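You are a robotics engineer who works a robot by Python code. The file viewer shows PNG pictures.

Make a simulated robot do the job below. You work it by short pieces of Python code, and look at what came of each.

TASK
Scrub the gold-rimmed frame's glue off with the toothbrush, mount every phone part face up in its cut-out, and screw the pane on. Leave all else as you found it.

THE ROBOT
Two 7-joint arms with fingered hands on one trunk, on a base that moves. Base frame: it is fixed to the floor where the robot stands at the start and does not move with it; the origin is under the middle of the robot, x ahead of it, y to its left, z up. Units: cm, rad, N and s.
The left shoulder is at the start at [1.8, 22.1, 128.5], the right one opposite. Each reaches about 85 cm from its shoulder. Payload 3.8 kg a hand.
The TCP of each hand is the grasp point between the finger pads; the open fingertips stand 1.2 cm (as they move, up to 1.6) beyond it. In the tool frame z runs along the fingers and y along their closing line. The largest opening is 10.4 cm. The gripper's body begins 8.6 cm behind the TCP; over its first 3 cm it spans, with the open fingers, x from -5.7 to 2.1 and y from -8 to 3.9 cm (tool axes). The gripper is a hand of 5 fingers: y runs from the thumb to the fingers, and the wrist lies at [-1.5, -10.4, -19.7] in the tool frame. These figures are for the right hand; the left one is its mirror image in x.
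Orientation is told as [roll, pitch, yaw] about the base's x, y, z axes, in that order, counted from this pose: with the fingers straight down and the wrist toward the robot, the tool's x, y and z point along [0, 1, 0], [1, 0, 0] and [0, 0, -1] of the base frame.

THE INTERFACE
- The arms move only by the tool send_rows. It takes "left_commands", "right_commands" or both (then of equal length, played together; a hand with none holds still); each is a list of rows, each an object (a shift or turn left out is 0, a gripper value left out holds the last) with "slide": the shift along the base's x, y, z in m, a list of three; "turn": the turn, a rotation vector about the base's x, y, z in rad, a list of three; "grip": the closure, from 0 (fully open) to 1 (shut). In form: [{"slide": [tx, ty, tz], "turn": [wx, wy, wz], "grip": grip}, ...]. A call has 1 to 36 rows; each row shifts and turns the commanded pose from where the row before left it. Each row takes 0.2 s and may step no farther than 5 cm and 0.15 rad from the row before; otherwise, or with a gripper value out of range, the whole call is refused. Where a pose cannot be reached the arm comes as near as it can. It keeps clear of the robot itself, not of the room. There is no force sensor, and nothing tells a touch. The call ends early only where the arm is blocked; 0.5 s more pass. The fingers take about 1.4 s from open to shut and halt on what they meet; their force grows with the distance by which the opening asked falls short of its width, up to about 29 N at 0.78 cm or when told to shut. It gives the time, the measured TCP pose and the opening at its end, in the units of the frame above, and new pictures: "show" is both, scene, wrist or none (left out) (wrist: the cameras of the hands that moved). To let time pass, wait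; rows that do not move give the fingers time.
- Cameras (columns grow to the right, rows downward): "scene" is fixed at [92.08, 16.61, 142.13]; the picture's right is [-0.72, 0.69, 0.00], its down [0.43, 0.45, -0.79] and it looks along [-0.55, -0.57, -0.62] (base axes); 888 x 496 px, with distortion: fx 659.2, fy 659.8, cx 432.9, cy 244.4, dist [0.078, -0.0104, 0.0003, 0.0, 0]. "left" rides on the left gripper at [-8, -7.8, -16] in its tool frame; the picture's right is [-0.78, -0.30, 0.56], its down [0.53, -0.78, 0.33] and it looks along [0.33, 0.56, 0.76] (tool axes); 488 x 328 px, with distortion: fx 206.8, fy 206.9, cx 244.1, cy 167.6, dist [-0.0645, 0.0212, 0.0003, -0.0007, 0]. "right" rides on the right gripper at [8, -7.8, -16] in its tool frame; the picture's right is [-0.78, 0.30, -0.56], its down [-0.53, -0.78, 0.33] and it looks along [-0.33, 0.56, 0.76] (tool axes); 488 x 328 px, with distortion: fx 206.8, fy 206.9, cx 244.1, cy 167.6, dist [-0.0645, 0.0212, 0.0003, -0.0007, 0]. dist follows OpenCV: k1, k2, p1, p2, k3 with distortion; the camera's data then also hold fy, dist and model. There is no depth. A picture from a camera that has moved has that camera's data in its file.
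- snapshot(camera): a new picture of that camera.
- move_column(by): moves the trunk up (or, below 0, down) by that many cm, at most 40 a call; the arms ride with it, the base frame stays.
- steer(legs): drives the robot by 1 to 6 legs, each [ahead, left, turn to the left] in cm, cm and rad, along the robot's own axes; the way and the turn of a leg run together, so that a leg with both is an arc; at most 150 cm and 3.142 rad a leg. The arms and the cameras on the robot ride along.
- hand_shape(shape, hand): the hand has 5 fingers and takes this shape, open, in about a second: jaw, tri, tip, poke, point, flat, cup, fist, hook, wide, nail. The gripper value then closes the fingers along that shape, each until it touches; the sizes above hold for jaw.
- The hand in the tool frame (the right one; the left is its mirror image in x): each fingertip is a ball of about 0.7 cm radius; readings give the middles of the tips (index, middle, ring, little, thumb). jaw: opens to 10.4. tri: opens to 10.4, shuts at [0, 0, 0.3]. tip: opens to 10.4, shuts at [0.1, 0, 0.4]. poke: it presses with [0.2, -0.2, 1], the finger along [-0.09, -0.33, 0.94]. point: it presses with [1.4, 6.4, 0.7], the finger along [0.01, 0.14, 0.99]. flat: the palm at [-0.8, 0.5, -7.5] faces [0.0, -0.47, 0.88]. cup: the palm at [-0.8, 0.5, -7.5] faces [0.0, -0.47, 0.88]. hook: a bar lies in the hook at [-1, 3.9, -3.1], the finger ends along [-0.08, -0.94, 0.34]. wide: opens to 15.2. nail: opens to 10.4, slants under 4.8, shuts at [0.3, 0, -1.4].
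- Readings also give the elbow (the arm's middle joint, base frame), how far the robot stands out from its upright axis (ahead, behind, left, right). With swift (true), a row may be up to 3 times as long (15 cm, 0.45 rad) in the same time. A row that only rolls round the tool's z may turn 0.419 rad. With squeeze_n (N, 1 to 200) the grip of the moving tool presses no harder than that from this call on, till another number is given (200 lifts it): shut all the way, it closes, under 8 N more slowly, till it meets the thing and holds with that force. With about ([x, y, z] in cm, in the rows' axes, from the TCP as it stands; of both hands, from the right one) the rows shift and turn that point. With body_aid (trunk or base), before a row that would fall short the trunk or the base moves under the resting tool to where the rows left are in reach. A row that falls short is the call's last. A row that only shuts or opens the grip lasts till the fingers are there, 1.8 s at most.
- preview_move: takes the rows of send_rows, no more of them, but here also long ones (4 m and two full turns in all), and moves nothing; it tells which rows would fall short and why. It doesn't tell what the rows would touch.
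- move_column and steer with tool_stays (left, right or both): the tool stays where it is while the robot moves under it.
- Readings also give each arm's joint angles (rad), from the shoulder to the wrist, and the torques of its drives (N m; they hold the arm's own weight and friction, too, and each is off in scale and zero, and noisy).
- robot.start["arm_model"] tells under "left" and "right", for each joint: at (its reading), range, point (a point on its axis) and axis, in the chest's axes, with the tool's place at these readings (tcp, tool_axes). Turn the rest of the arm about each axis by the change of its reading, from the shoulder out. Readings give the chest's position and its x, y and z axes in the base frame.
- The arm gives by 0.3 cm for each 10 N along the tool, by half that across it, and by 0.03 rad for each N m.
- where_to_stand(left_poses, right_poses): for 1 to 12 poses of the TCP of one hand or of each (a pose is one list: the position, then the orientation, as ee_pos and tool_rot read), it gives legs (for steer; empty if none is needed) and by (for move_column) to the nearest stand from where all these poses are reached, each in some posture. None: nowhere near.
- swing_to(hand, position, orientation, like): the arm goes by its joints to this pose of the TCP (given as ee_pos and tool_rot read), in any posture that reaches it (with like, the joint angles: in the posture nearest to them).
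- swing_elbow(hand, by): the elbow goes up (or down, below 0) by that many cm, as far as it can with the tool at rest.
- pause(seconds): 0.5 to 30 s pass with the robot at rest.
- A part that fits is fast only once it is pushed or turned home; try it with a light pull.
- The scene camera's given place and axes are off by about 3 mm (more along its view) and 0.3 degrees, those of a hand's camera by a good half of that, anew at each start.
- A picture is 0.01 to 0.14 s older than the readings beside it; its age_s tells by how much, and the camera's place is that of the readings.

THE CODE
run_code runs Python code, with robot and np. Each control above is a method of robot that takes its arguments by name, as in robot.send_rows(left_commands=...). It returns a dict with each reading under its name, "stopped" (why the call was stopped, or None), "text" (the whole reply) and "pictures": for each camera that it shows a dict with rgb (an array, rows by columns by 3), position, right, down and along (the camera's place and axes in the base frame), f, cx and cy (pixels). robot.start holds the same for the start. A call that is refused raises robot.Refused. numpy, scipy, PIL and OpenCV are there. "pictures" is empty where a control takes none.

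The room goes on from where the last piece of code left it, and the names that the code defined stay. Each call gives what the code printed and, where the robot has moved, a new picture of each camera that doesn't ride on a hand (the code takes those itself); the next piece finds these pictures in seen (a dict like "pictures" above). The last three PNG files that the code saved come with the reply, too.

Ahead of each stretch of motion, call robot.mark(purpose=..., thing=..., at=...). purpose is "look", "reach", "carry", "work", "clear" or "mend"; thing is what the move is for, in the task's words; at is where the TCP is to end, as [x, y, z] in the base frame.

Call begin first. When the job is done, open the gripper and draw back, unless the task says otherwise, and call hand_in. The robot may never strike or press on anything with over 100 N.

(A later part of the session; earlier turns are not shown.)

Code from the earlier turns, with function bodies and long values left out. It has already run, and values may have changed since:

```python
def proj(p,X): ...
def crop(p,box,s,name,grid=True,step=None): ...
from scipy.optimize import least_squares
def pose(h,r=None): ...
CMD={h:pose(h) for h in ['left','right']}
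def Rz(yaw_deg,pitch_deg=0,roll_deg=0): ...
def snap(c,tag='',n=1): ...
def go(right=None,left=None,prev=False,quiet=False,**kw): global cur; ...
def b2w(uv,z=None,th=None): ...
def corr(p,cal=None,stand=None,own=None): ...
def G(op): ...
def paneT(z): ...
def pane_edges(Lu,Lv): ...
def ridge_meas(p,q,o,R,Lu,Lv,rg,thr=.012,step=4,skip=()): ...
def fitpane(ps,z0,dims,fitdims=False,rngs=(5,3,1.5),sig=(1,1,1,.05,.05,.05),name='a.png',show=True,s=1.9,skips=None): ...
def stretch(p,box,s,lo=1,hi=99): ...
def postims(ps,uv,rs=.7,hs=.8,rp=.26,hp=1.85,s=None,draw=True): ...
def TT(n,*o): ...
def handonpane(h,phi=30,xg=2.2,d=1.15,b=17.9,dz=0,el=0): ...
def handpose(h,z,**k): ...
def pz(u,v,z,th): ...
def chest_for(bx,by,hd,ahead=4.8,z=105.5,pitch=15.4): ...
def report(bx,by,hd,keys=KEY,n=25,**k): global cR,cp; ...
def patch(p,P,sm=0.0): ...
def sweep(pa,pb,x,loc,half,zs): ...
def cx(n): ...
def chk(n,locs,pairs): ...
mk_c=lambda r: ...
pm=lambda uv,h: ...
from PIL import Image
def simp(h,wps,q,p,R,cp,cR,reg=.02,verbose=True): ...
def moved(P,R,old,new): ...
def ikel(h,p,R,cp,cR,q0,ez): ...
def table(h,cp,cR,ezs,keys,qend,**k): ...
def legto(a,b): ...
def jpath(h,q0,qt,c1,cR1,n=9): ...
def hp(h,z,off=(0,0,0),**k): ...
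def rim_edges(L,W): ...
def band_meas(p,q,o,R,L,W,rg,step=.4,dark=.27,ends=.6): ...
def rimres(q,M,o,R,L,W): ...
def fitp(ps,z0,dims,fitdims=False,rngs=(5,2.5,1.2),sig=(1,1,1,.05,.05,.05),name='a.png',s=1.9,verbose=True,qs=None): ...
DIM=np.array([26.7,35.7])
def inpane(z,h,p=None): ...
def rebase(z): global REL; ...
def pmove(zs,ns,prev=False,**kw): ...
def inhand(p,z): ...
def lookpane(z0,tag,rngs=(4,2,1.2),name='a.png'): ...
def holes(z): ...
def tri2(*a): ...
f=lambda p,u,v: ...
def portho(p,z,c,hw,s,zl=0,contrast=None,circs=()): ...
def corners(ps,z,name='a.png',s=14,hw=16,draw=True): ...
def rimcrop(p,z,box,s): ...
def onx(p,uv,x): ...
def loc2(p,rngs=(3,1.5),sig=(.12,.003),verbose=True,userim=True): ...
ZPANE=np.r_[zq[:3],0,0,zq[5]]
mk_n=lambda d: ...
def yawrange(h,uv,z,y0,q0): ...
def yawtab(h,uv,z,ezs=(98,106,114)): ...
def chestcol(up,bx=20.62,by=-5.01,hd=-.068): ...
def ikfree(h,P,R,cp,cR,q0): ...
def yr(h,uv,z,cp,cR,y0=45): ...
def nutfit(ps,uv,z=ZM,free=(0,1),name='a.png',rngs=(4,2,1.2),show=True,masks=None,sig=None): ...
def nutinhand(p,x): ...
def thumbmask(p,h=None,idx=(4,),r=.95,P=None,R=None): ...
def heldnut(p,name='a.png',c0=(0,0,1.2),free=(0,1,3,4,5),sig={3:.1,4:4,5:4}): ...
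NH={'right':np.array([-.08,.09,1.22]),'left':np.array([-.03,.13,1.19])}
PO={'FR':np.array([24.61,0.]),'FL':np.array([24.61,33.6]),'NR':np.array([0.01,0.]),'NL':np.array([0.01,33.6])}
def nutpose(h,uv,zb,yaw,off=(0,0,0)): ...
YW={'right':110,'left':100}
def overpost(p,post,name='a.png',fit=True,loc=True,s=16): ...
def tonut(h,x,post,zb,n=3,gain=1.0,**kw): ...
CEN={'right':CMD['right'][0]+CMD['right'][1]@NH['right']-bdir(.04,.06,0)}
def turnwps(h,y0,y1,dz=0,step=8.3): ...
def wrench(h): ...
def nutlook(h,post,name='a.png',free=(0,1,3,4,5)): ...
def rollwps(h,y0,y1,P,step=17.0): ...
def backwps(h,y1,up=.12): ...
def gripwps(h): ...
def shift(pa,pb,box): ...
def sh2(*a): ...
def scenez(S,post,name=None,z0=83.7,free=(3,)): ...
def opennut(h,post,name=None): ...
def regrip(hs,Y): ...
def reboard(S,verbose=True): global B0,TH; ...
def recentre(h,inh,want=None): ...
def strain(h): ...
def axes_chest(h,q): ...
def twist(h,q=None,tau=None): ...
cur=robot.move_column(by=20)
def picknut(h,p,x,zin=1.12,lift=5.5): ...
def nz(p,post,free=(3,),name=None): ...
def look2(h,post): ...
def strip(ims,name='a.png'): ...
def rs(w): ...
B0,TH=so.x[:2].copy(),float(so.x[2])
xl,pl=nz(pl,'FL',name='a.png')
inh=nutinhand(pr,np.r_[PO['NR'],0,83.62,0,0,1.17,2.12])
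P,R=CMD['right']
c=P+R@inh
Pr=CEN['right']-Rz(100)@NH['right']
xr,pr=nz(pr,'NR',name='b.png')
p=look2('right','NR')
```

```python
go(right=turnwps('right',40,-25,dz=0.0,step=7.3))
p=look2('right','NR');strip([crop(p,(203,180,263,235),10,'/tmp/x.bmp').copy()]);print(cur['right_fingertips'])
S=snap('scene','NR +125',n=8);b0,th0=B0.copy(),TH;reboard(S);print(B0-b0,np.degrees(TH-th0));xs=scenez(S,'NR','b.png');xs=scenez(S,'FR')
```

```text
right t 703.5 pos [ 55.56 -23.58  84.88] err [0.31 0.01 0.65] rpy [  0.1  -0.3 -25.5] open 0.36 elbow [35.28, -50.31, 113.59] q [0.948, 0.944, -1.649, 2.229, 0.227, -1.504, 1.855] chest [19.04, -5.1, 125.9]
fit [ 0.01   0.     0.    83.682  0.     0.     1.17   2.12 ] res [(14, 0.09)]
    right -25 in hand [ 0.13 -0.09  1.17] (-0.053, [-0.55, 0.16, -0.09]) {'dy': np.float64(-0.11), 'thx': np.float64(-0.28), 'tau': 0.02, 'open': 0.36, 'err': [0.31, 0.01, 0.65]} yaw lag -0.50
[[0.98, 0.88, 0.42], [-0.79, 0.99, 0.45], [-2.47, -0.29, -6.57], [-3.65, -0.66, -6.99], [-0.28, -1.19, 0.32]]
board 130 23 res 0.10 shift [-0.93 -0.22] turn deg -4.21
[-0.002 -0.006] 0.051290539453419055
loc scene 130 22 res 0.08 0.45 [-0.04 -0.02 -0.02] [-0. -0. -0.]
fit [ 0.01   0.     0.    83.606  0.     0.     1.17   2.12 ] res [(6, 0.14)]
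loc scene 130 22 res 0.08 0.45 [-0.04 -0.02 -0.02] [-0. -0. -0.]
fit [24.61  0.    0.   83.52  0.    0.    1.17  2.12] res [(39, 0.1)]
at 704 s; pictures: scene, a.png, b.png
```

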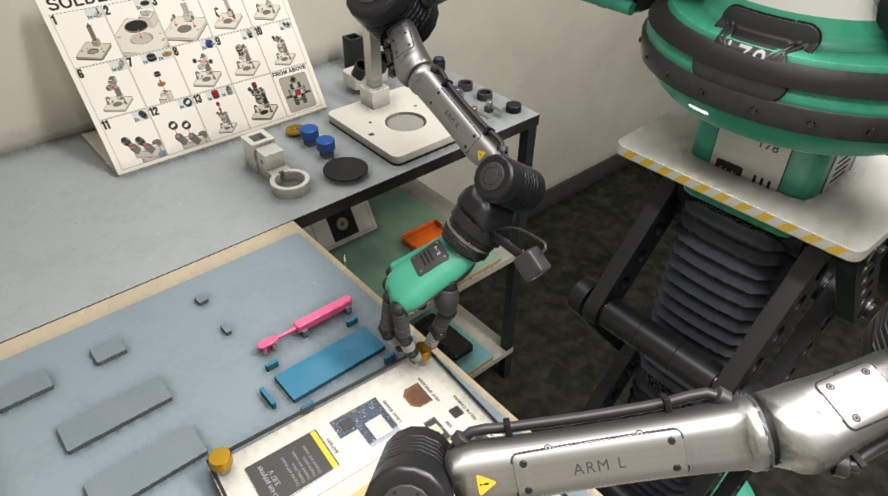

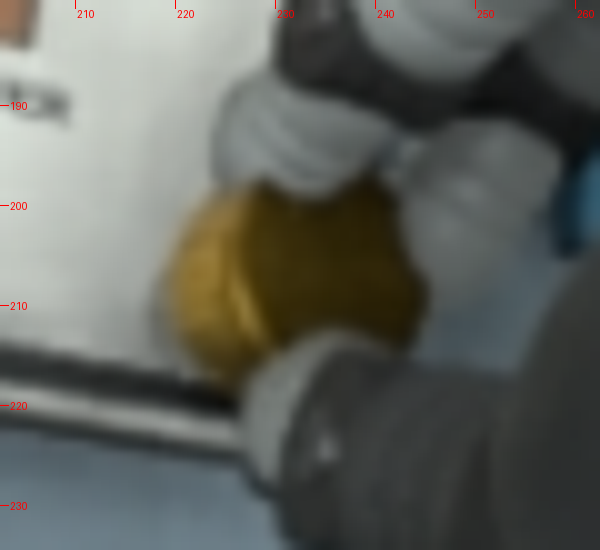

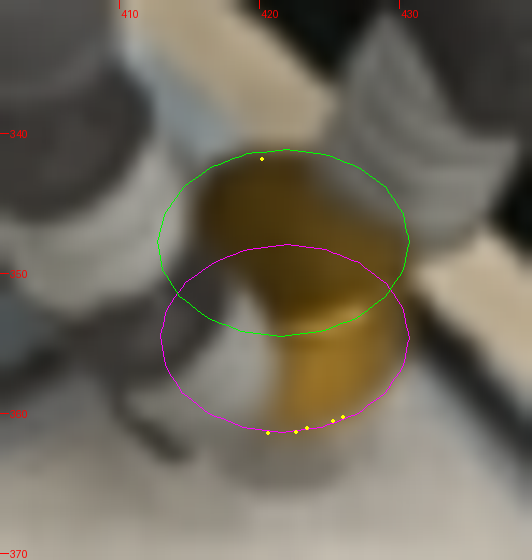

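```python
go(right=[dict(p=CMD['right'][0]+[0,0,.25],n=3,g0=G(1.0),g=G(3.6))])
S=snap('scene','NR +125 open',n=16);b0,th0=B0.copy(),TH;reboard(S);print(B0-b0,np.degrees(TH-th0));xs=scenez(S,'NR','b.png');xs=scenez(S,'FR');SA=S
pr=snap('right','NR open',n=12);xr,pr=nz(pr,'NR',name='a.png');print(nutinhand(pr,xr),pr['own']);PA=pr
```

```text
right t 705.7 pos [ 55.63 -23.43  85.09] err [0.38 0.16 0.61] rpy [  0.1  -0.3 -25.5] open 3.42 elbow [35.35, -50.18, 113.73] q [0.949, 0.944, -1.646, 2.232, 0.232, -1.506, 1.852] chest [19.05, -5.05, 125.9]
board 131 22 res 0.09 shift [-0.92 -0.22] turn deg -4.19
[ 0.001 -0.002] 0.018764993157888293
loc scene 131 24 res 0.08 0.38 [-0.04 -0.02 -0.02] [-0. -0. -0.]
fit [ 0.01   0.     0.    83.587  0.     0.     1.17   2.12 ] res [(22, 0.11)]
loc scene 131 24 res 0.08 0.38 [-0.04 -0.02 -0.02] [-0. -0. -0.]
fit [24.61   0.     0.    83.531  0.     0.     1.17   2.12 ] res [(39, 0.1)]
fit [ 0.01  0.    0.   83.69  0.    0.    1.17  2.12] res [(18, 0.11)]
[ 0.03 -0.08  1.31] [-0.005  0.054  0.02  -0.001  0.004 -0.   ]
at 706 s; pictures: scene, b.png, a.png
```

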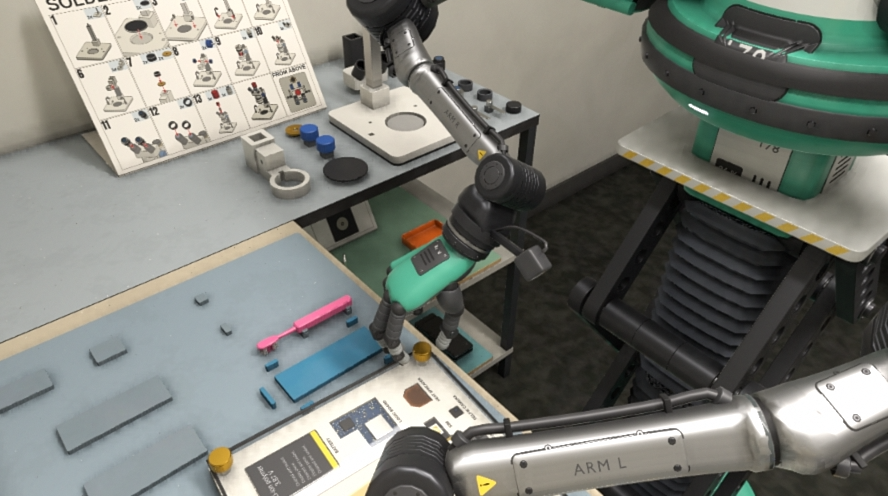

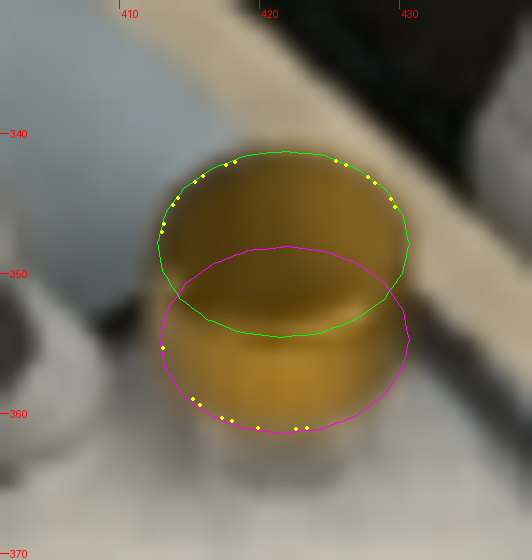

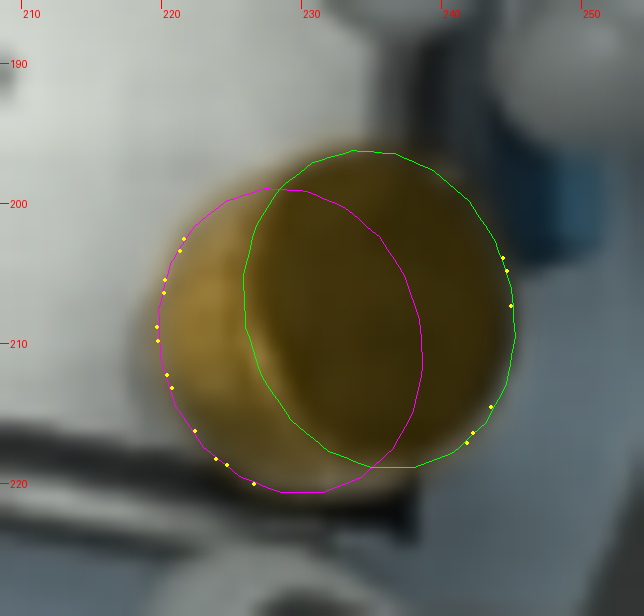

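```python
CEN['right']=CEN['right']+[0.02,0.0,0.0]
Pr=CMD['right'][0].copy()
wr=rollwps('right',-25,105,Pr)+[dict(p=CEN['right']-Rz(105)@NH['right'],n=2,g0=G(3.6),g=G(2.4))];YW['right']=105
inh=nutinhand(pl,np.r_[PO['FL'],0,83.53,0,0,1.17,2.12]) if pl['tag']=='FL hover' else None
P,R=CMD['left'];CEN['left']=P+R@inh;print(inh,CEN['left'],b2w(PO['FL'],83.53))
Pl=CEN['left']-Rz(65)@NH['left']
go(right=wr,left=[dict(p=Pl+[0,0,2.2],n=3),dict(p=Pl+[0,0,1.5],n=2)])
pr=snap('right','NR open',n=8);xr,pr=nz(pr,'NR',name='b.png');print(nutinhand(pr,xr),pr['own'],cur['right_fingertips'])
pl=snap('left','FL hover',n=8);xl,pl=nz(pl,'FL',name='a.png');print(nutinhand(pl,xl),pl['own'])
```

```text
[-1.99 -1.03  3.66] [84.723  6.178 83.15 ] [84.742  6.308 83.53 ]
right t 708.4 pos [ 55.61 -23.37  84.68] err [0.29 0.29 0.45] rpy [  0.5  -0.4 104.5] open 2.78 elbow [37.62, -51.01, 120.78] q [1.382, 0.981, -1.915, 1.747, 2.087, -0.873, -1.489] chest [19.09, -4.98, 126.17]
left t 708.4 pos [84.61  6.29 86.07] err [-0.06  0.18  0.27] rpy [-0.3  0.3 65.1] open 3.59 elbow [51.86, 14.0, 115.02] q [1.216, 0.07, -1.415, 0.618, 0.606, -1.48, 1.878] chest [19.09, -4.98, 126.17]
fit [ 0.01  0.    0.   83.72  0.    0.    1.17  2.12] res [(21, 0.09)]
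[0.04 0.   0.93] [-0.014  0.064 -0.034  0.003 -0.001  0.   ] [[0.85, 1.97, 0.43], [-0.82, 2.03, 0.38], [-2.48, -0.65, -5.61], [-3.58, -0.79, -6.25], [0.02, -1.99, 0.17]]
fit [24.61  33.6    0.    83.553  0.     0.     1.17   2.12 ] res [(17, 0.15)]
[-0.14  0.12  2.59] [-0.021 -0.082  0.19  -0.     0.001 -0.002]
at 708 s; pictures: scene, b.png, a.png
```

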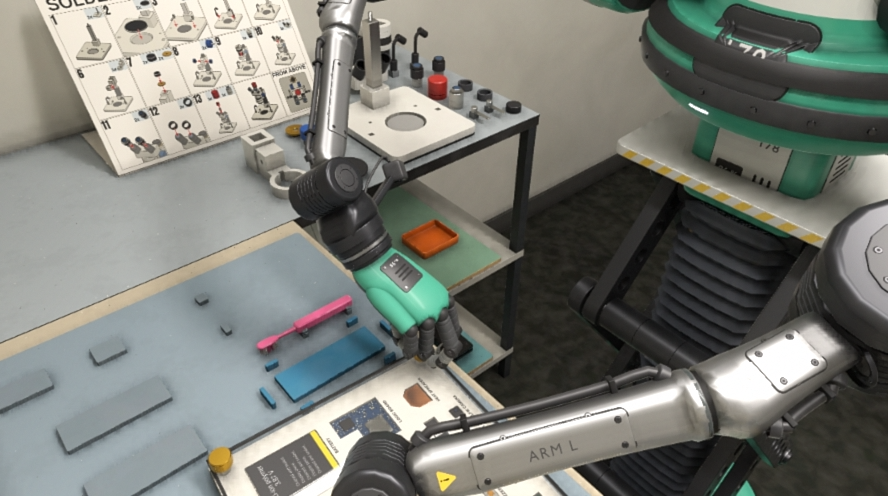

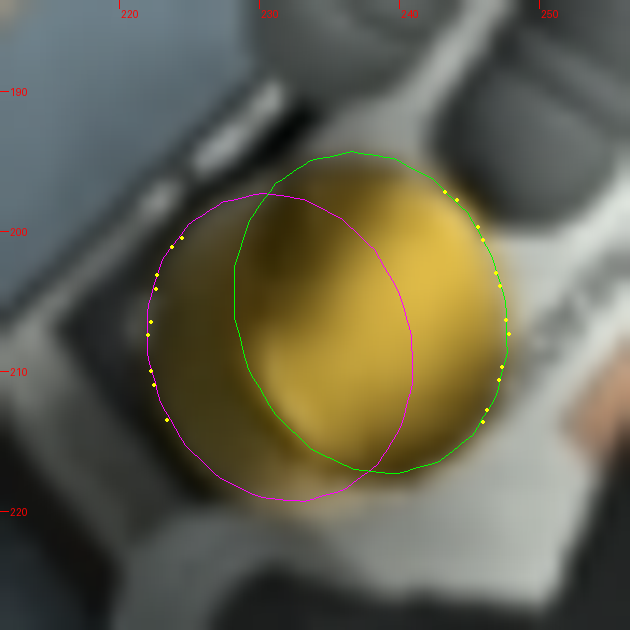

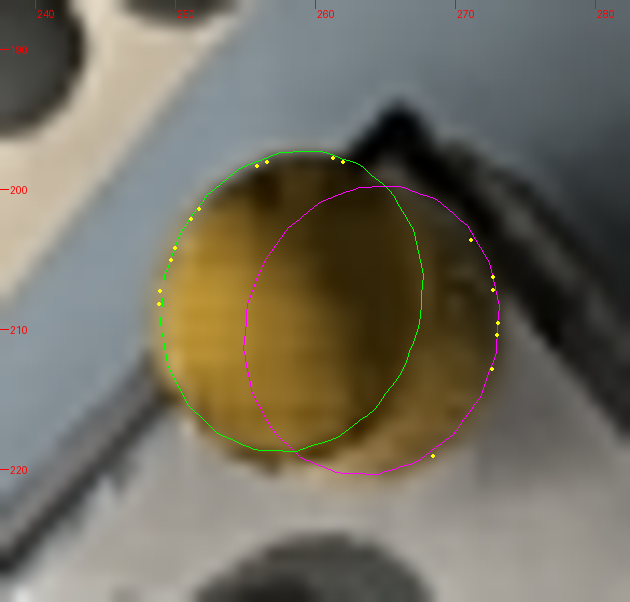

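```python
CEN['right']+=[0,0,.1]
go(right=[dict(p=CEN['right']-Rz(105)@NH['right'],n=1)],quiet=True);print(pose('right')[0])
go(right=[dict(g=1.0,n=1)],squeeze_n=7)
p=look2('right','NR');ims=[crop(p,(203,180,263,235),10,'/tmp/x.bmp').copy()];print(cur['right_fingertips'])
if pose('right')[0][2]<85.0 and abs(strain('right')['dy'])<.4:
    go(right=turnwps('right',105,55,dz=0.0,step=7.2))
    p=look2('right','NR');ims.append(crop(p,(203,180,263,235),10,'/tmp/x.bmp').copy());print(cur['right_fingertips'])
strip(ims)
```

```text
[ 55.55 -23.43  84.81]
right t 710.3 pos [ 55.56 -23.45  84.81] err [0.24 0.21 0.48] rpy [  0.5  -0.4 104.5] open 1.59 elbow [37.62, -51.01, 120.78] q [1.384, 0.984, -1.915, 1.749, 2.087, -0.874, -1.487] chest [19.05, -5.0, 126.17]
fit [ 0.01   0.     0.    83.727  0.     0.     1.17   2.12 ] res [(17, 0.12)]
    right 105 in hand [0.02 0.08 1.01] (-0.062, [-0.89, -0.03, 0.02]) {'dy': np.float64(-0.09), 'thx': np.float64(0.06), 'tau': 0.0, 'open': 1.59, 'err': [0.24, 0.21, 0.48]} yaw lag -0.49
[[0.9, 1.47, 0.4], [-0.89, 1.56, 0.39], [-2.43, -0.67, -5.96], [-3.6, -0.65, -6.57], [0.06, -1.49, 0.28]]
right t 712.1 pos [ 55.47 -23.53  84.82] err [0.19 0.12 0.49] rpy [ 0.3 -0.3 54.8] open 1.56 elbow [32.86, -53.96, 122.32] q [1.45, 1.176, -2.086, 2.075, 1.152, -0.382, 0.007] chest [19.04, -5.0, 126.19]
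fit [ 0.01   0.     0.    83.656  0.     0.     1.17   2.12 ] res [(16, 0.11)]
    right 55 in hand [-0.05  0.09  1.19] (0.038, [-0.89, -0.42, 0.33]) {'dy': np.float64(-0.09), 'thx': np.float64(0.06), 'tau': 0.01, 'open': 1.56, 'err': [0.19, 0.12, 0.49]} yaw lag -0.23
[[0.9, 1.47, 0.4], [-0.89, 1.56, 0.39], [-2.48, -0.51, -6.57], [-3.76, -0.55, -7.08], [0.06, -1.49, 0.28]]
at 712 s; pictures: scene, a.png
```

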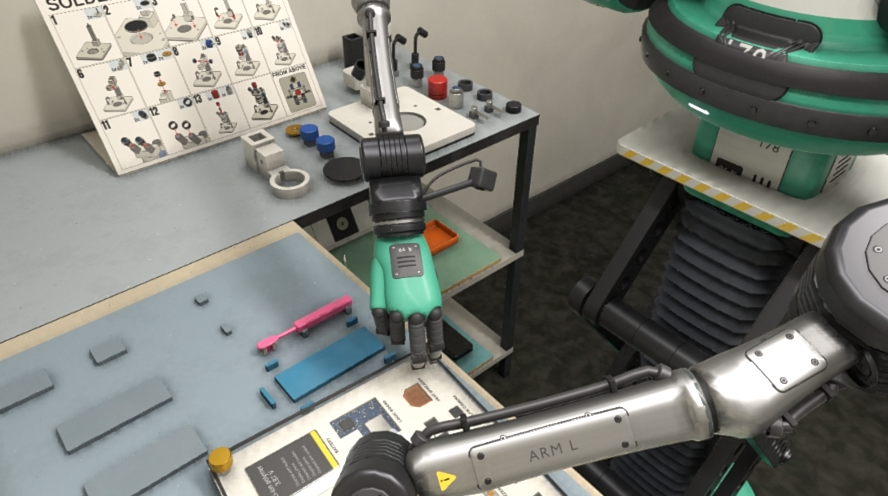

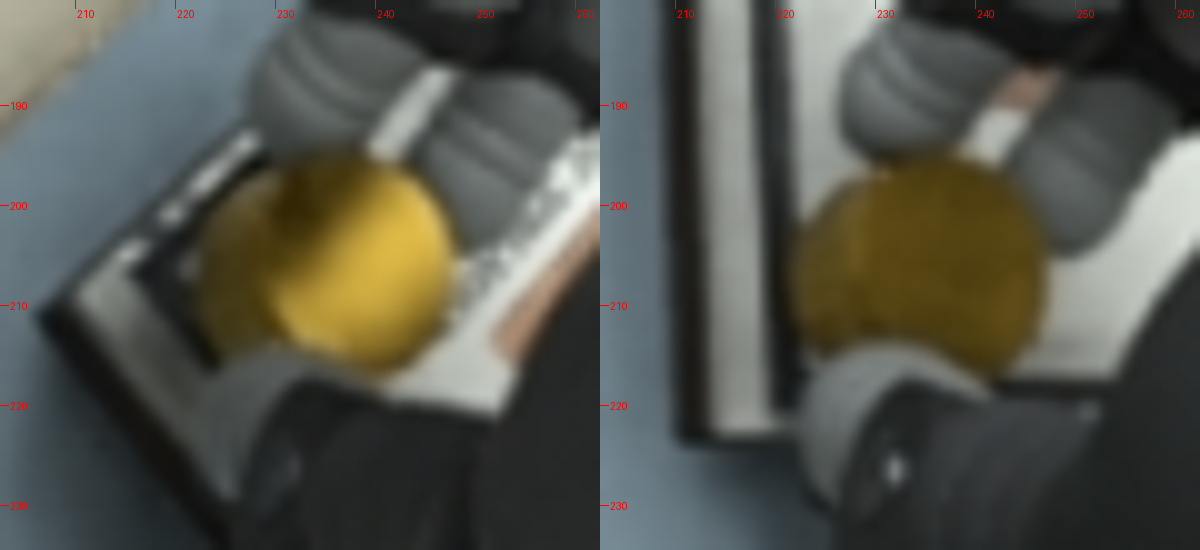

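```python
go(right=turnwps('right',55,-25,dz=0.0,step=7.3))
p=look2('right','NR');ims=[crop(p,(203,180,263,235),10,'/tmp/x.bmp').copy()];print(cur['right_fingertips']);strip(ims)
S=snap('scene','NR +255',n=8);b0,th0=B0.copy(),TH;reboard(S);print(B0-b0,np.degrees(TH-th0));xs=scenez(S,'NR','b.png');xs=scenez(S,'FR')
```

```text
right t 714.7 pos [ 55.55 -23.39  84.77] err [0.28 0.2  0.44] rpy [  0.3  -0.2 -25.6] open 1.56 elbow [35.02, -50.36, 113.99] q [0.953, 0.941, -1.656, 2.227, 0.232, -1.499, 1.862] chest [19.09, -4.99, 126.03]
fit [ 0.01   0.     0.    83.617  0.     0.     1.17   2.12 ] res [(21, 0.1)]
    right -25 in hand [-0.04 -0.    1.26] (-0.016, [-1.1, -0.19, 0.17]) {'dy': np.float64(0.1), 'thx': np.float64(-0.05), 'tau': 0.02, 'open': 1.56, 'err': [0.28, 0.2, 0.44]} yaw lag -0.61
[[0.83, 1.46, 0.35], [-0.84, 1.36, 0.3], [-2.6, -0.31, -6.43], [-3.76, -0.55, -7.08], [-0.05, -1.61, 0.28]]
board 121 24 res 0.11 shift [-0.92 -0.23] turn deg -4.13
[ 0.007 -0.01 ] 0.0614316582849694
loc scene 121 21 res 0.09 0.38 [-0.05 -0.03 -0.03] [-0. -0. -0.]
fit [ 0.01   0.     0.    83.623  0.     0.     1.17   2.12 ] res [(10, 0.07)]
loc scene 121 21 res 0.09 0.38 [-0.05 -0.03 -0.03] [-0. -0. -0.]
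fit [24.61   0.     0.    83.544  0.     0.     1.17   2.12 ] res [(34, 0.11)]
at 715 s; pictures: scene, a.png, b.png
```

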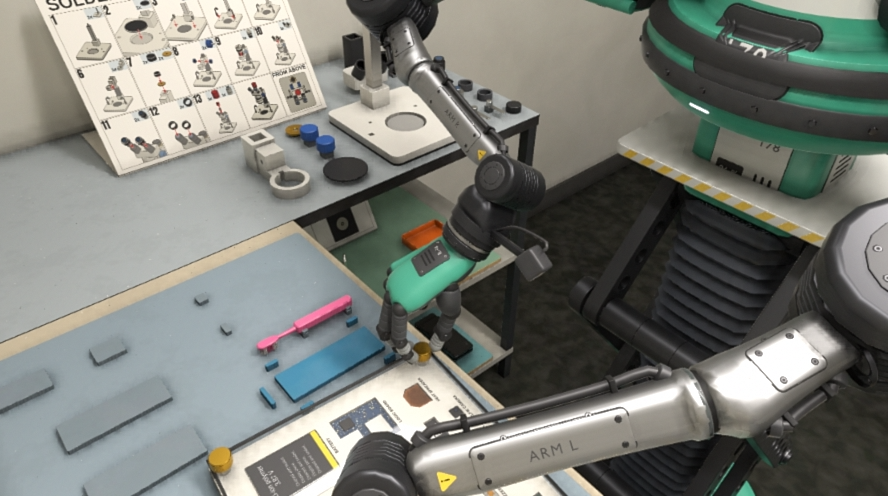

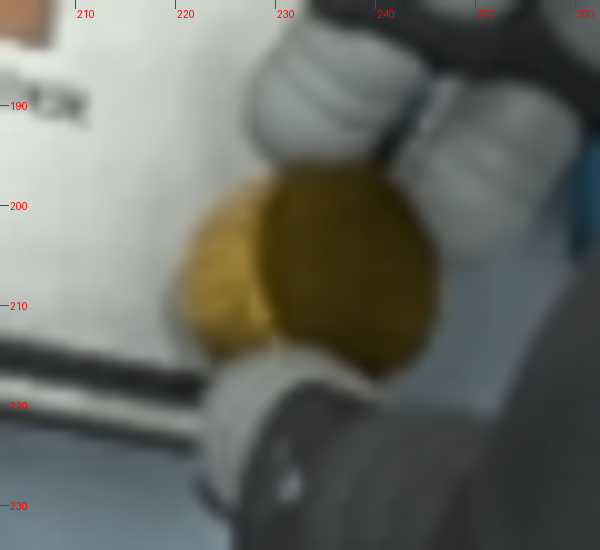

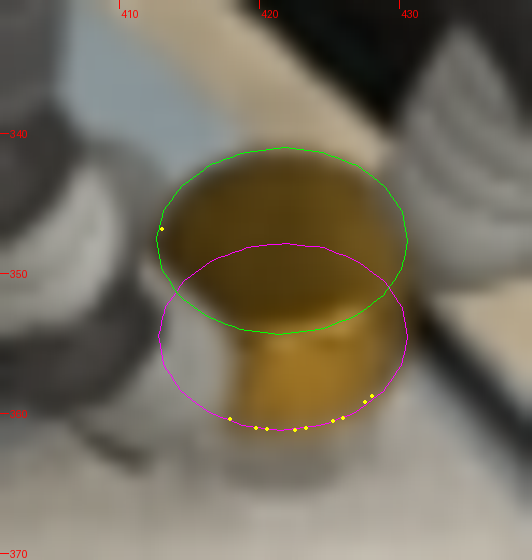

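```python
go(right=[dict(p=CMD['right'][0]+[0,0,.25],n=3,g0=G(1.8),g=G(3.6))])
S=snap('scene','NR +255 open',n=16);b0,th0=B0.copy(),TH;reboard(S);print(B0-b0,np.degrees(TH-th0));xs=scenez(S,'NR','b.png');xs=scenez(S,'FR');SB=S
pr=snap('right','NR open',n=12);xr,pr=nz(pr,'NR');print(nutinhand(pr,xr),pr['own']);PB=pr
import cv2
def shift2(A,B,box,mask=None):
    x0,y0,x1,y1=box;a=A['rgb'][y0:y1,x0:x1].astype(float);Bf=B['rgb'].astype(float)
    from scipy.ndimage import map_coordinates
    yy,xx=np.mgrid[y0:y1,x0:x1].astype(float);m=np.ones(a.shape[:2],bool) if mask is None else mask
    def res(w):
        b=np.stack([map_coordinates(Bf[y0-6:y1+6,x0-6:x1+6,c],[yy-y0+6+w[1],xx-x0+6+w[0]],order=3) for c in range(3)],-1)
        return (b*w[2:5]+w[5]-a)[m].ravel()
    so=least_squares(res,[0,0,1,1,1,0],loss='soft_l1',f_scale=4,x_scale=[.1,.1,.02,.02,.02,2]);return np.round(so.x[:2],3),round(float(np.std(so.fun)),1)
def cmpS(A,B):
    print('nut top',shift2(A,B,(414,338,430,346)),'nut mid',shift2(A,B,(416,350,429,357)),'nut bottom',shift2(A,B,(415,357,428,363)),'\n heat',shift2(A,B,(400,378,438,408)),'selfie',shift2(A,B,(445,402,466,420)),'FR',shift2(A,B,(205,443,236,478)),'fixed',shift2(A,B,(255,300,350,352)))
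cmpS(SA,SB)
q=corr(SB);print('px per cm z',proj(q,b2w(PO['NR'],84.0))-proj(q,b2w(PO['NR'],85.0)))
m=Image.new('RGB',(1400,700));m.paste(crop(SA,(402,332,442,372),17,'/tmp/x.bmp'),(0,0));m.paste(crop(SB,(402,332,442,372),17,'/tmp/x.bmp'),(700,0));m.save('a.png')
```

```text
right t 716.8 pos [ 55.51 -23.35  85.06] err [0.24 0.24 0.48] rpy [  0.2  -0.3 -25.4] open 3.43 elbow [35.32, -50.36, 113.81] q [0.956, 0.942, -1.655, 2.232, 0.236, -1.504, 1.857] chest [19.06, -5.03, 126.04]
board 124 20 res 0.11 shift [-0.92 -0.23] turn deg -4.16
[-0.001  0.005] -0.03370674766243089
loc scene 124 18 res 0.09 0.46 [-0.03 -0.02 -0.01] [-0.  0. -0.]
fit [ 0.01   0.     0.    83.605  0.     0.     1.17   2.12 ] res [(20, 0.11)]
loc scene 124 18 res 0.09 0.46 [-0.03 -0.02 -0.01] [-0.  0. -0.]
fit [24.61   0.     0.    83.534  0.     0.     1.17   2.12 ] res [(37, 0.1)]
fit [ 0.01   0.     0.    83.686  0.     0.     1.17   2.12 ] res [(23, 0.13)]
[ 0.   -0.05  1.4 ] [ 0.012  0.069 -0.024  0.001  0.003  0.001]
nut top (array([0.091, 0.132]), 2.6) nut mid (array([0.124, 0.179]), 6.1) nut bottom (array([-0.023,  0.066]), 2.7) 
 heat (array([-0.035,  0.013]), 2.1) selfie (array([-0.082, -0.036]), 56.3) FR (array([-0.033,  0.015]), 2.7) fixed (array([-0.007,  0.004]), 1.1)
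px per cm z [0.067 5.866]
at 717 s; pictures: scene, b.png, a.png
```

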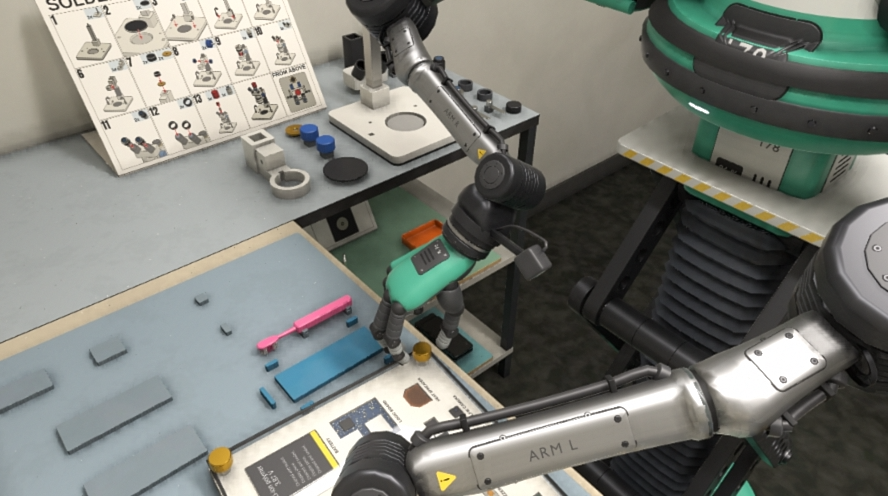

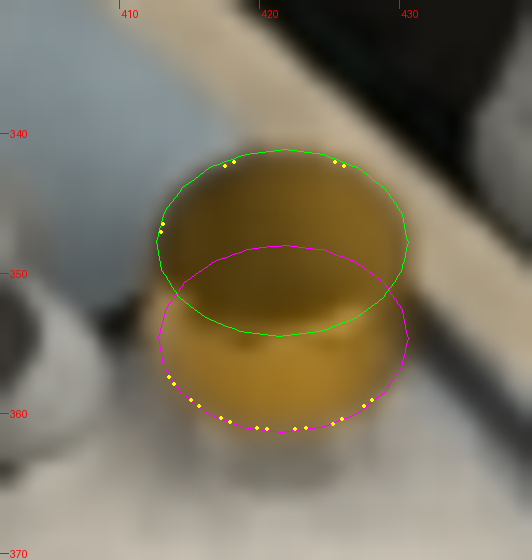

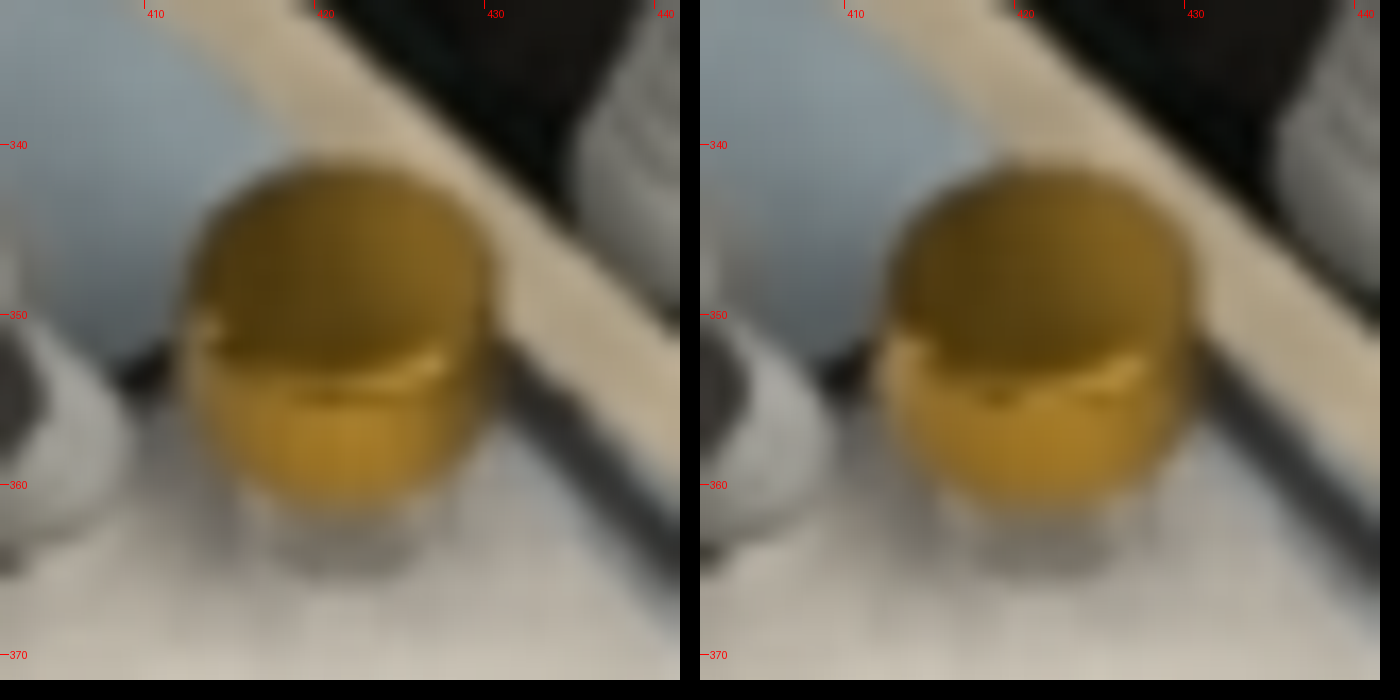

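```python
Pr=CMD['right'][0].copy()
wr=rollwps('right',-25,105,Pr)+[dict(p=CEN['right']-Rz(105)@NH['right'],n=2,g0=G(3.6),g=G(2.5)),dict(n=2)];YW['right']=105
go(right=wr)
pr=snap('right','NR open',n=6);xr,pr=nz(pr,'NR');print(nutinhand(pr,xr),cur['right_fingertips'])
```

```text
right t 719.9 pos [ 55.5  -23.6   84.86] err [0.18 0.06 0.53] rpy [  0.2  -0.5 104.6] open 2.5 elbow [37.04, -51.27, 120.33] q [1.351, 0.995, -1.869, 1.754, 2.061, -0.888, -1.477] chest [19.03, -5.22, 125.95]
fit [ 0.01   0.     0.    83.693  0.     0.     1.17   2.12 ] res [(26, 0.14)]
[0.03 0.08 1.06] [[0.88, 1.81, 0.41], [-0.88, 2.04, 0.41], [-2.5, -0.68, -5.55], [-3.64, -0.73, -6.26], [0.06, -1.96, 0.29]]
at 720 s; pictures: scene
```

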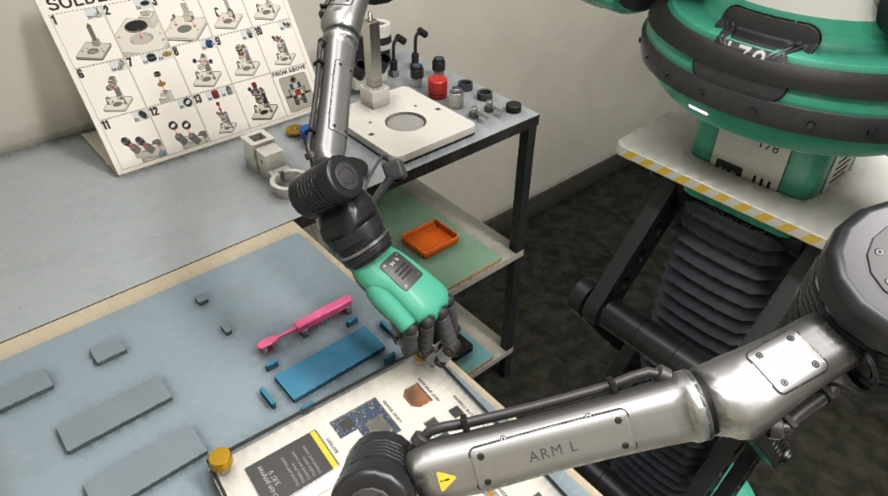

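```python
go(right=[dict(g=1.0,n=1)],squeeze_n=10)
p=look2('right','NR');ims=[crop(p,(203,180,263,235),10,'/tmp/x.bmp').copy()];print(cur['right_fingertips'])
if pose('right')[0][2]<85.0 and abs(strain('right')['dy'])<.4:
    go(right=turnwps('right',105,55,dz=-0.03,step=7.2))
    p=look2('right','NR');ims.append(crop(p,(203,180,263,235),10,'/tmp/x.bmp').copy());print(cur['right_fingertips'])
strip(ims)
```

```text
right t 721.2 pos [ 55.52 -23.55  84.86] err [0.2  0.11 0.53] rpy [  0.2  -0.5 104.6] open 1.59 elbow [37.04, -51.27, 120.33] q [1.351, 0.993, -1.869, 1.754, 2.059, -0.888, -1.477] chest [19.03, -5.21, 125.95]
fit [ 0.01   0.     0.    83.691  0.     0.     1.17   2.12 ] res [(20, 0.1)]
    right 105 in hand [0.06 0.04 1.06] (-0.036, [-0.67, -0.01, 0.02]) {'dy': np.float64(0.07), 'thx': np.float64(0.01), 'tau': 0.01, 'open': 1.59, 'err': [0.2, 0.11, 0.53]} yaw lag -0.38
[[0.92, 1.48, 0.36], [-0.87, 1.41, 0.31], [-2.56, -0.69, -6.16], [-3.57, -0.76, -6.63], [0.01, -1.56, 0.31]]
right t 723.2 pos [ 55.58 -23.51  84.86] err [0.3  0.14 0.56] rpy [ 0.5 -0.1 54.7] open 1.53 elbow [32.67, -54.14, 122.03] q [1.395, 1.176, -2.032, 2.065, 1.152, -0.398, -0.007] chest [18.92, -5.04, 126.37]
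fit [ 0.01   0.     0.    83.591  0.     0.     1.17   2.12 ] res [(21, 0.1)]
    right 55 in hand [0.   0.03 1.21] (0.059, [-0.83, -0.21, 0.23]) {'dy': np.float64(0.0), 'thx': np.float64(0.06), 'tau': 0.06, 'open': 1.53, 'err': [0.3, 0.14, 0.56]} yaw lag -0.28
[[0.92, 1.48, 0.36], [-0.83, 1.48, 0.41], [-2.54, -0.46, -6.46], [-3.67, -0.58, -7.16], [0.06, -1.48, 0.27]]
at 723 s; pictures: scene, a.png
```

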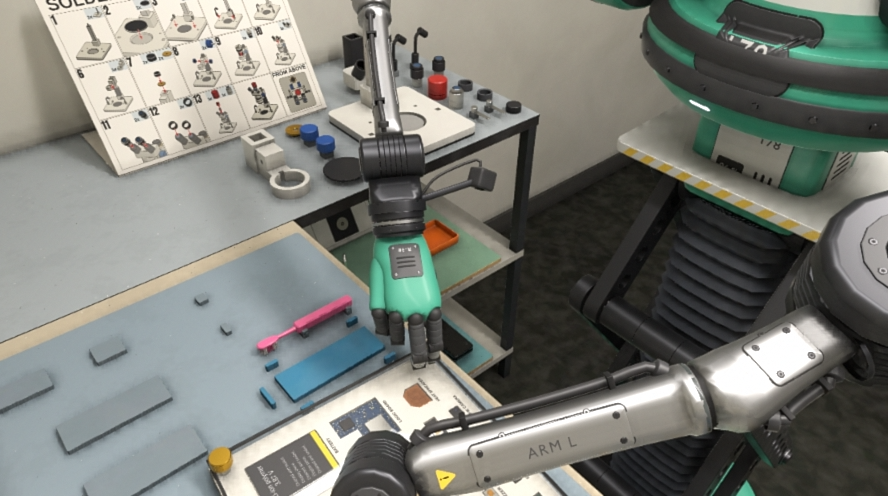

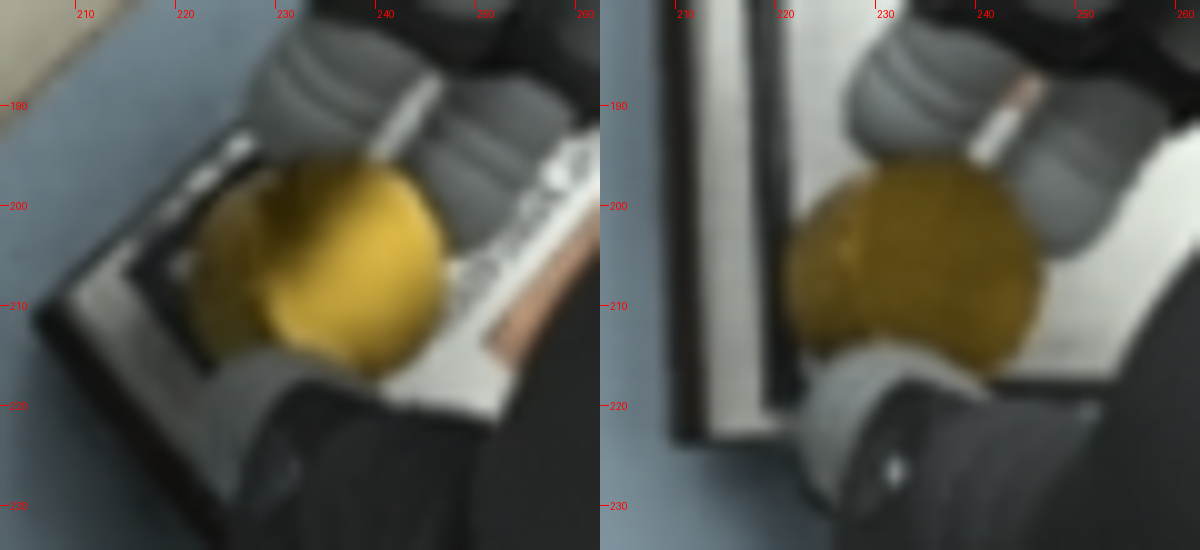

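```python
go(right=turnwps('right',55,-25,dz=0.0,step=7.3))
p=look2('right','NR');im0=crop(p,(203,180,263,235),10,'/tmp/x.bmp').copy();print(cur['right_fingertips'])
go(right=[dict(p=CMD['right'][0]+[0,0,.25],n=3,g0=G(1.8),g=G(3.6))])
SC=snap('scene','NR +385 open',n=16);cmpS(SB,SC);cmpS(SA,SC)
S=SC;xs=scenez(S,'NR');xs=scenez(S,'FR')
m=Image.new('RGB',(1860,620));
for k,s_ in enumerate((SA,SB,SC)): m.paste(crop(s_,(402,332,442,372),15,'/tmp/x.bmp'),(620*k,0))
m.save('a.png');im0.save('b.png')
```

```text
right t 725.8 pos [ 55.5  -23.35  84.89] err [0.23 0.24 0.59] rpy [  0.1  -0.4 -25.2] open 1.65 elbow [34.72, -50.32, 113.54] q [0.93, 0.942, -1.634, 2.229, 0.22, -1.504, 1.845] chest [18.97, -5.08, 126.08]
fit [ 0.01   0.     0.    83.597  0.     0.     1.17   2.12 ] res [(17, 0.1)]
    right -25 in hand [0.01 0.03 1.26] (-0.012, [-1.16, 0.05, 0.05]) {'dy': np.float64(0.06), 'thx': np.float64(0.06), 'tau': 0.07, 'open': 1.65, 'err': [0.23, 0.24, 0.59]} yaw lag -0.21
[[0.92, 1.48, 0.36], [-0.92, 1.42, 0.36], [-2.57, -0.54, -6.48], [-3.67, -0.58, -7.16], [0.06, -1.62, 0.17]]
right t 727.6 pos [ 55.46 -23.34  85.06] err [0.19 0.25 0.51] rpy [  0.2  -0.3 -25.3] open 3.57 elbow [35.07, -50.4, 113.18] q [0.934, 0.946, -1.628, 2.232, 0.229, -1.504, 1.841] chest [18.97, -5.1, 126.08]
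nut top (array([0.087, 0.132]), 3.6) nut mid (array([-0.062,  0.261]), 3.8) nut bottom (array([-0.044,  0.216]), 2.1) 
 heat (array([-0.027, -0.006]), 1.9) selfie (array([0.01 , 0.028]), 7.6) FR (array([-0.025,  0.01 ]), 2.4) fixed (array([-0.006,  0.001]), 1.0)
nut top (array([0.198, 0.313]), 4.1) nut mid (array([0.072, 0.434]), 7.0) nut bottom (array([-0.081,  0.279]), 3.0) 
 heat (array([-0.07 ,  0.011]), 2.6) selfie (array([-0.121, -0.049]), 54.5) FR (array([-0.06,  0.03]), 3.1) fixed (array([-0.014,  0.006]), 1.4)
loc scene 125 21 res 0.10 0.43 [-0.04 -0.02 -0.02] [-0.  0. -0.]
fit [ 0.01   0.     0.    83.558  0.     0.     1.17   2.12 ] res [(22, 0.13)]
loc scene 125 21 res 0.10 0.43 [-0.04 -0.02 -0.02] [-0.  0. -0.]
fit [24.61   0.     0.    83.535  0.     0.     1.17   2.12 ] res [(39, 0.1)]
at 728 s; pictures: scene, a.png, b.png
```

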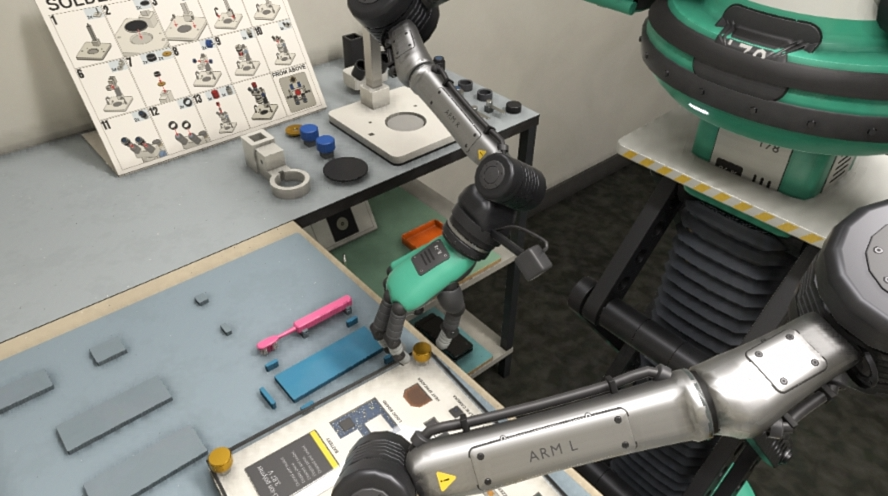

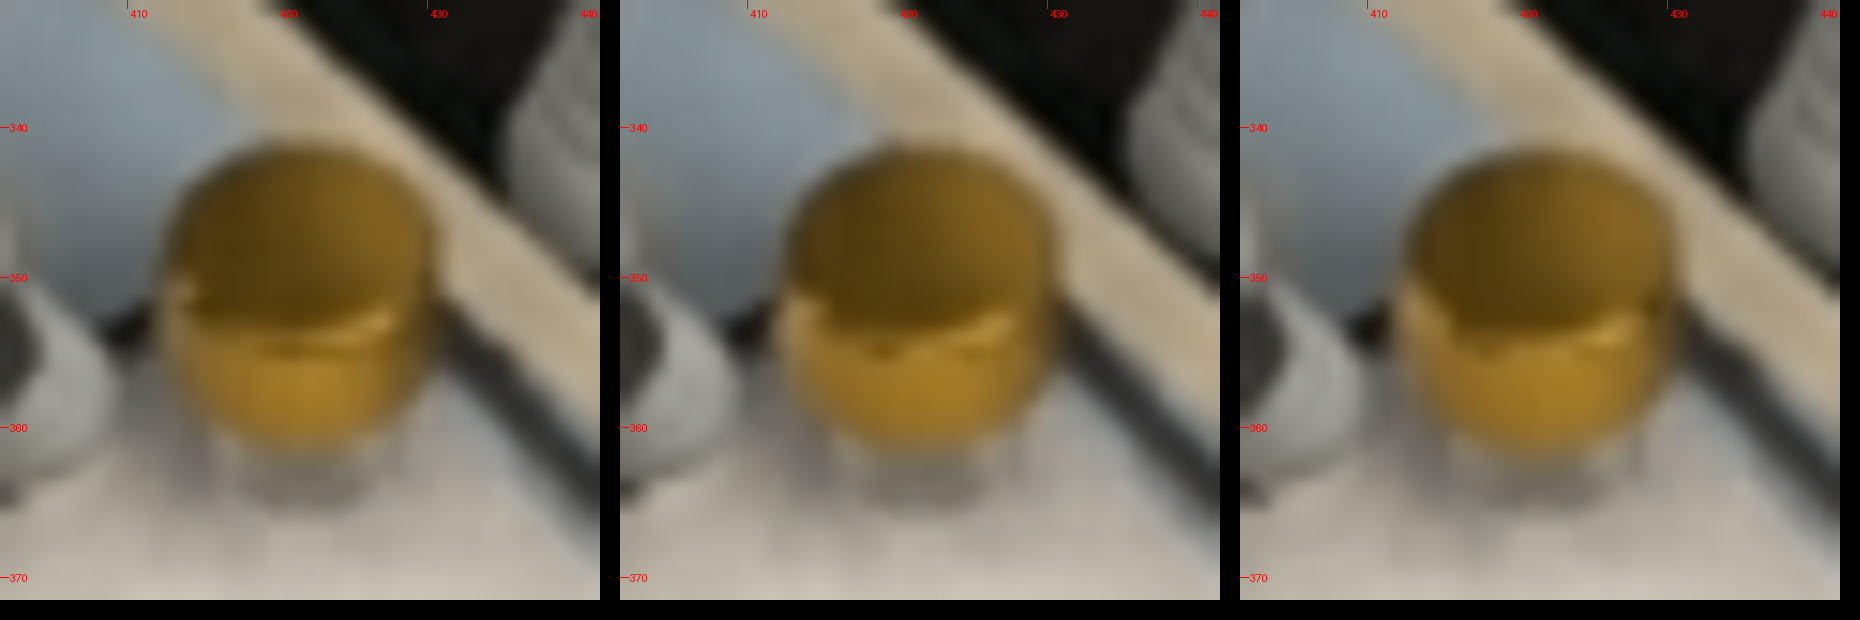

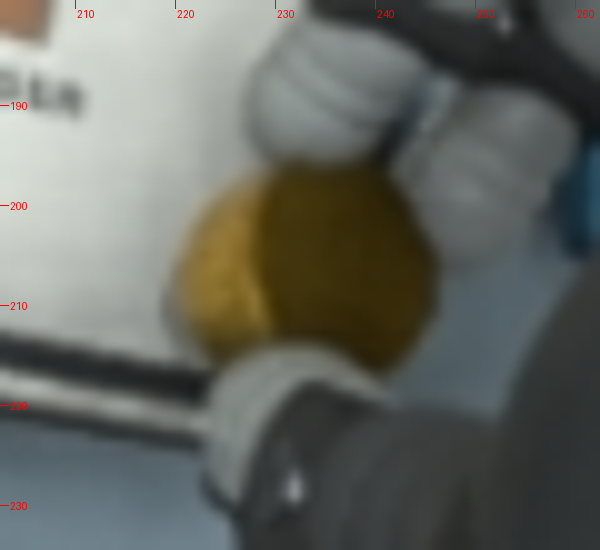

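```python
def windR(y1=110):
    Pr=CMD['right'][0].copy()
    wr=rollwps('right',YW['right'],y1,Pr)+[dict(p=CEN['right']-Rz(y1)@NH['right'],n=2,g0=G(3.6),g=G(2.5)),dict(n=2)];YW['right']=y1
    go(right=wr,quiet=True);p=snap('right','NR open',n=6);x,p=nz(p,'NR');inh=nutinhand(p,x);print(pose('right')[0],inh,cur['right_fingertips']);return inh
def okgrip(h,zmax=85.0):
    t=np.array(cur[h+'_fingertips']);sp=(t[0,1]+t[1,1])/2-t[4,1];print('   span %.2f'%sp,'z',pose(h)[0][2]);return pose(h)[0][2]<zmax and abs(t[0,1]-t[1,1])<.4 and sp>2.1
CEN['right']+=[0,0,-.02]
inh=windR()
if np.hypot(inh[0],inh[1]-.05)<.2:
    go(right=[dict(g=1.0,n=1)],squeeze_n=10,quiet=True)
    p=look2('right','NR');ims=[crop(p,(203,180,263,235),10,'/tmp/x.bmp').copy()]
    if okgrip('right'):
        go(right=turnwps('right',110,45,dz=-0.02,step=7.3),quiet=True)
        p=look2('right','NR');ims.append(crop(p,(203,180,263,235),10,'/tmp/x.bmp').copy());okgrip('right')
    strip(ims)
```

```text
fit [ 0.01   0.     0.    83.631  0.     0.     1.17   2.12 ] res [(20, 0.13)]
[ 55.66 -23.55  84.81] [-0.01  0.    1.14] [[0.85, 1.96, 0.41], [-0.93, 1.94, 0.33], [-2.43, -0.73, -5.62], [-3.71, -0.8, -6.31], [0.11, -2.0, 0.33]]
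fit [ 0.01   0.     0.    83.611  0.     0.     1.17   2.12 ] res [(18, 0.13)]
    right 110 in hand [0.02 0.01 1.09] (-0.12, [-0.88, 0.01, -0.06]) {'dy': np.float64(-0.17), 'thx': np.float64(0.02), 'tau': -0.04, 'open': 1.38, 'err': [0.34, 0.08, 0.49]} yaw lag -0.16
   span 2.90 z 84.77
fit [ 0.01   0.     0.    83.554  0.     0.     1.17   2.12 ] res [(18, 0.08)]
    right 45 in hand [-0.06  0.    1.18] (0.093, [-1.01, -0.14, 0.25]) {'dy': np.float64(-0.11), 'thx': np.float64(-0.16), 'tau': 0.11, 'open': 1.27, 'err': [0.09, 0.19, 0.46]} yaw lag -0.31
   span 2.71 z 84.72
at 734 s; pictures: scene, a.png
```

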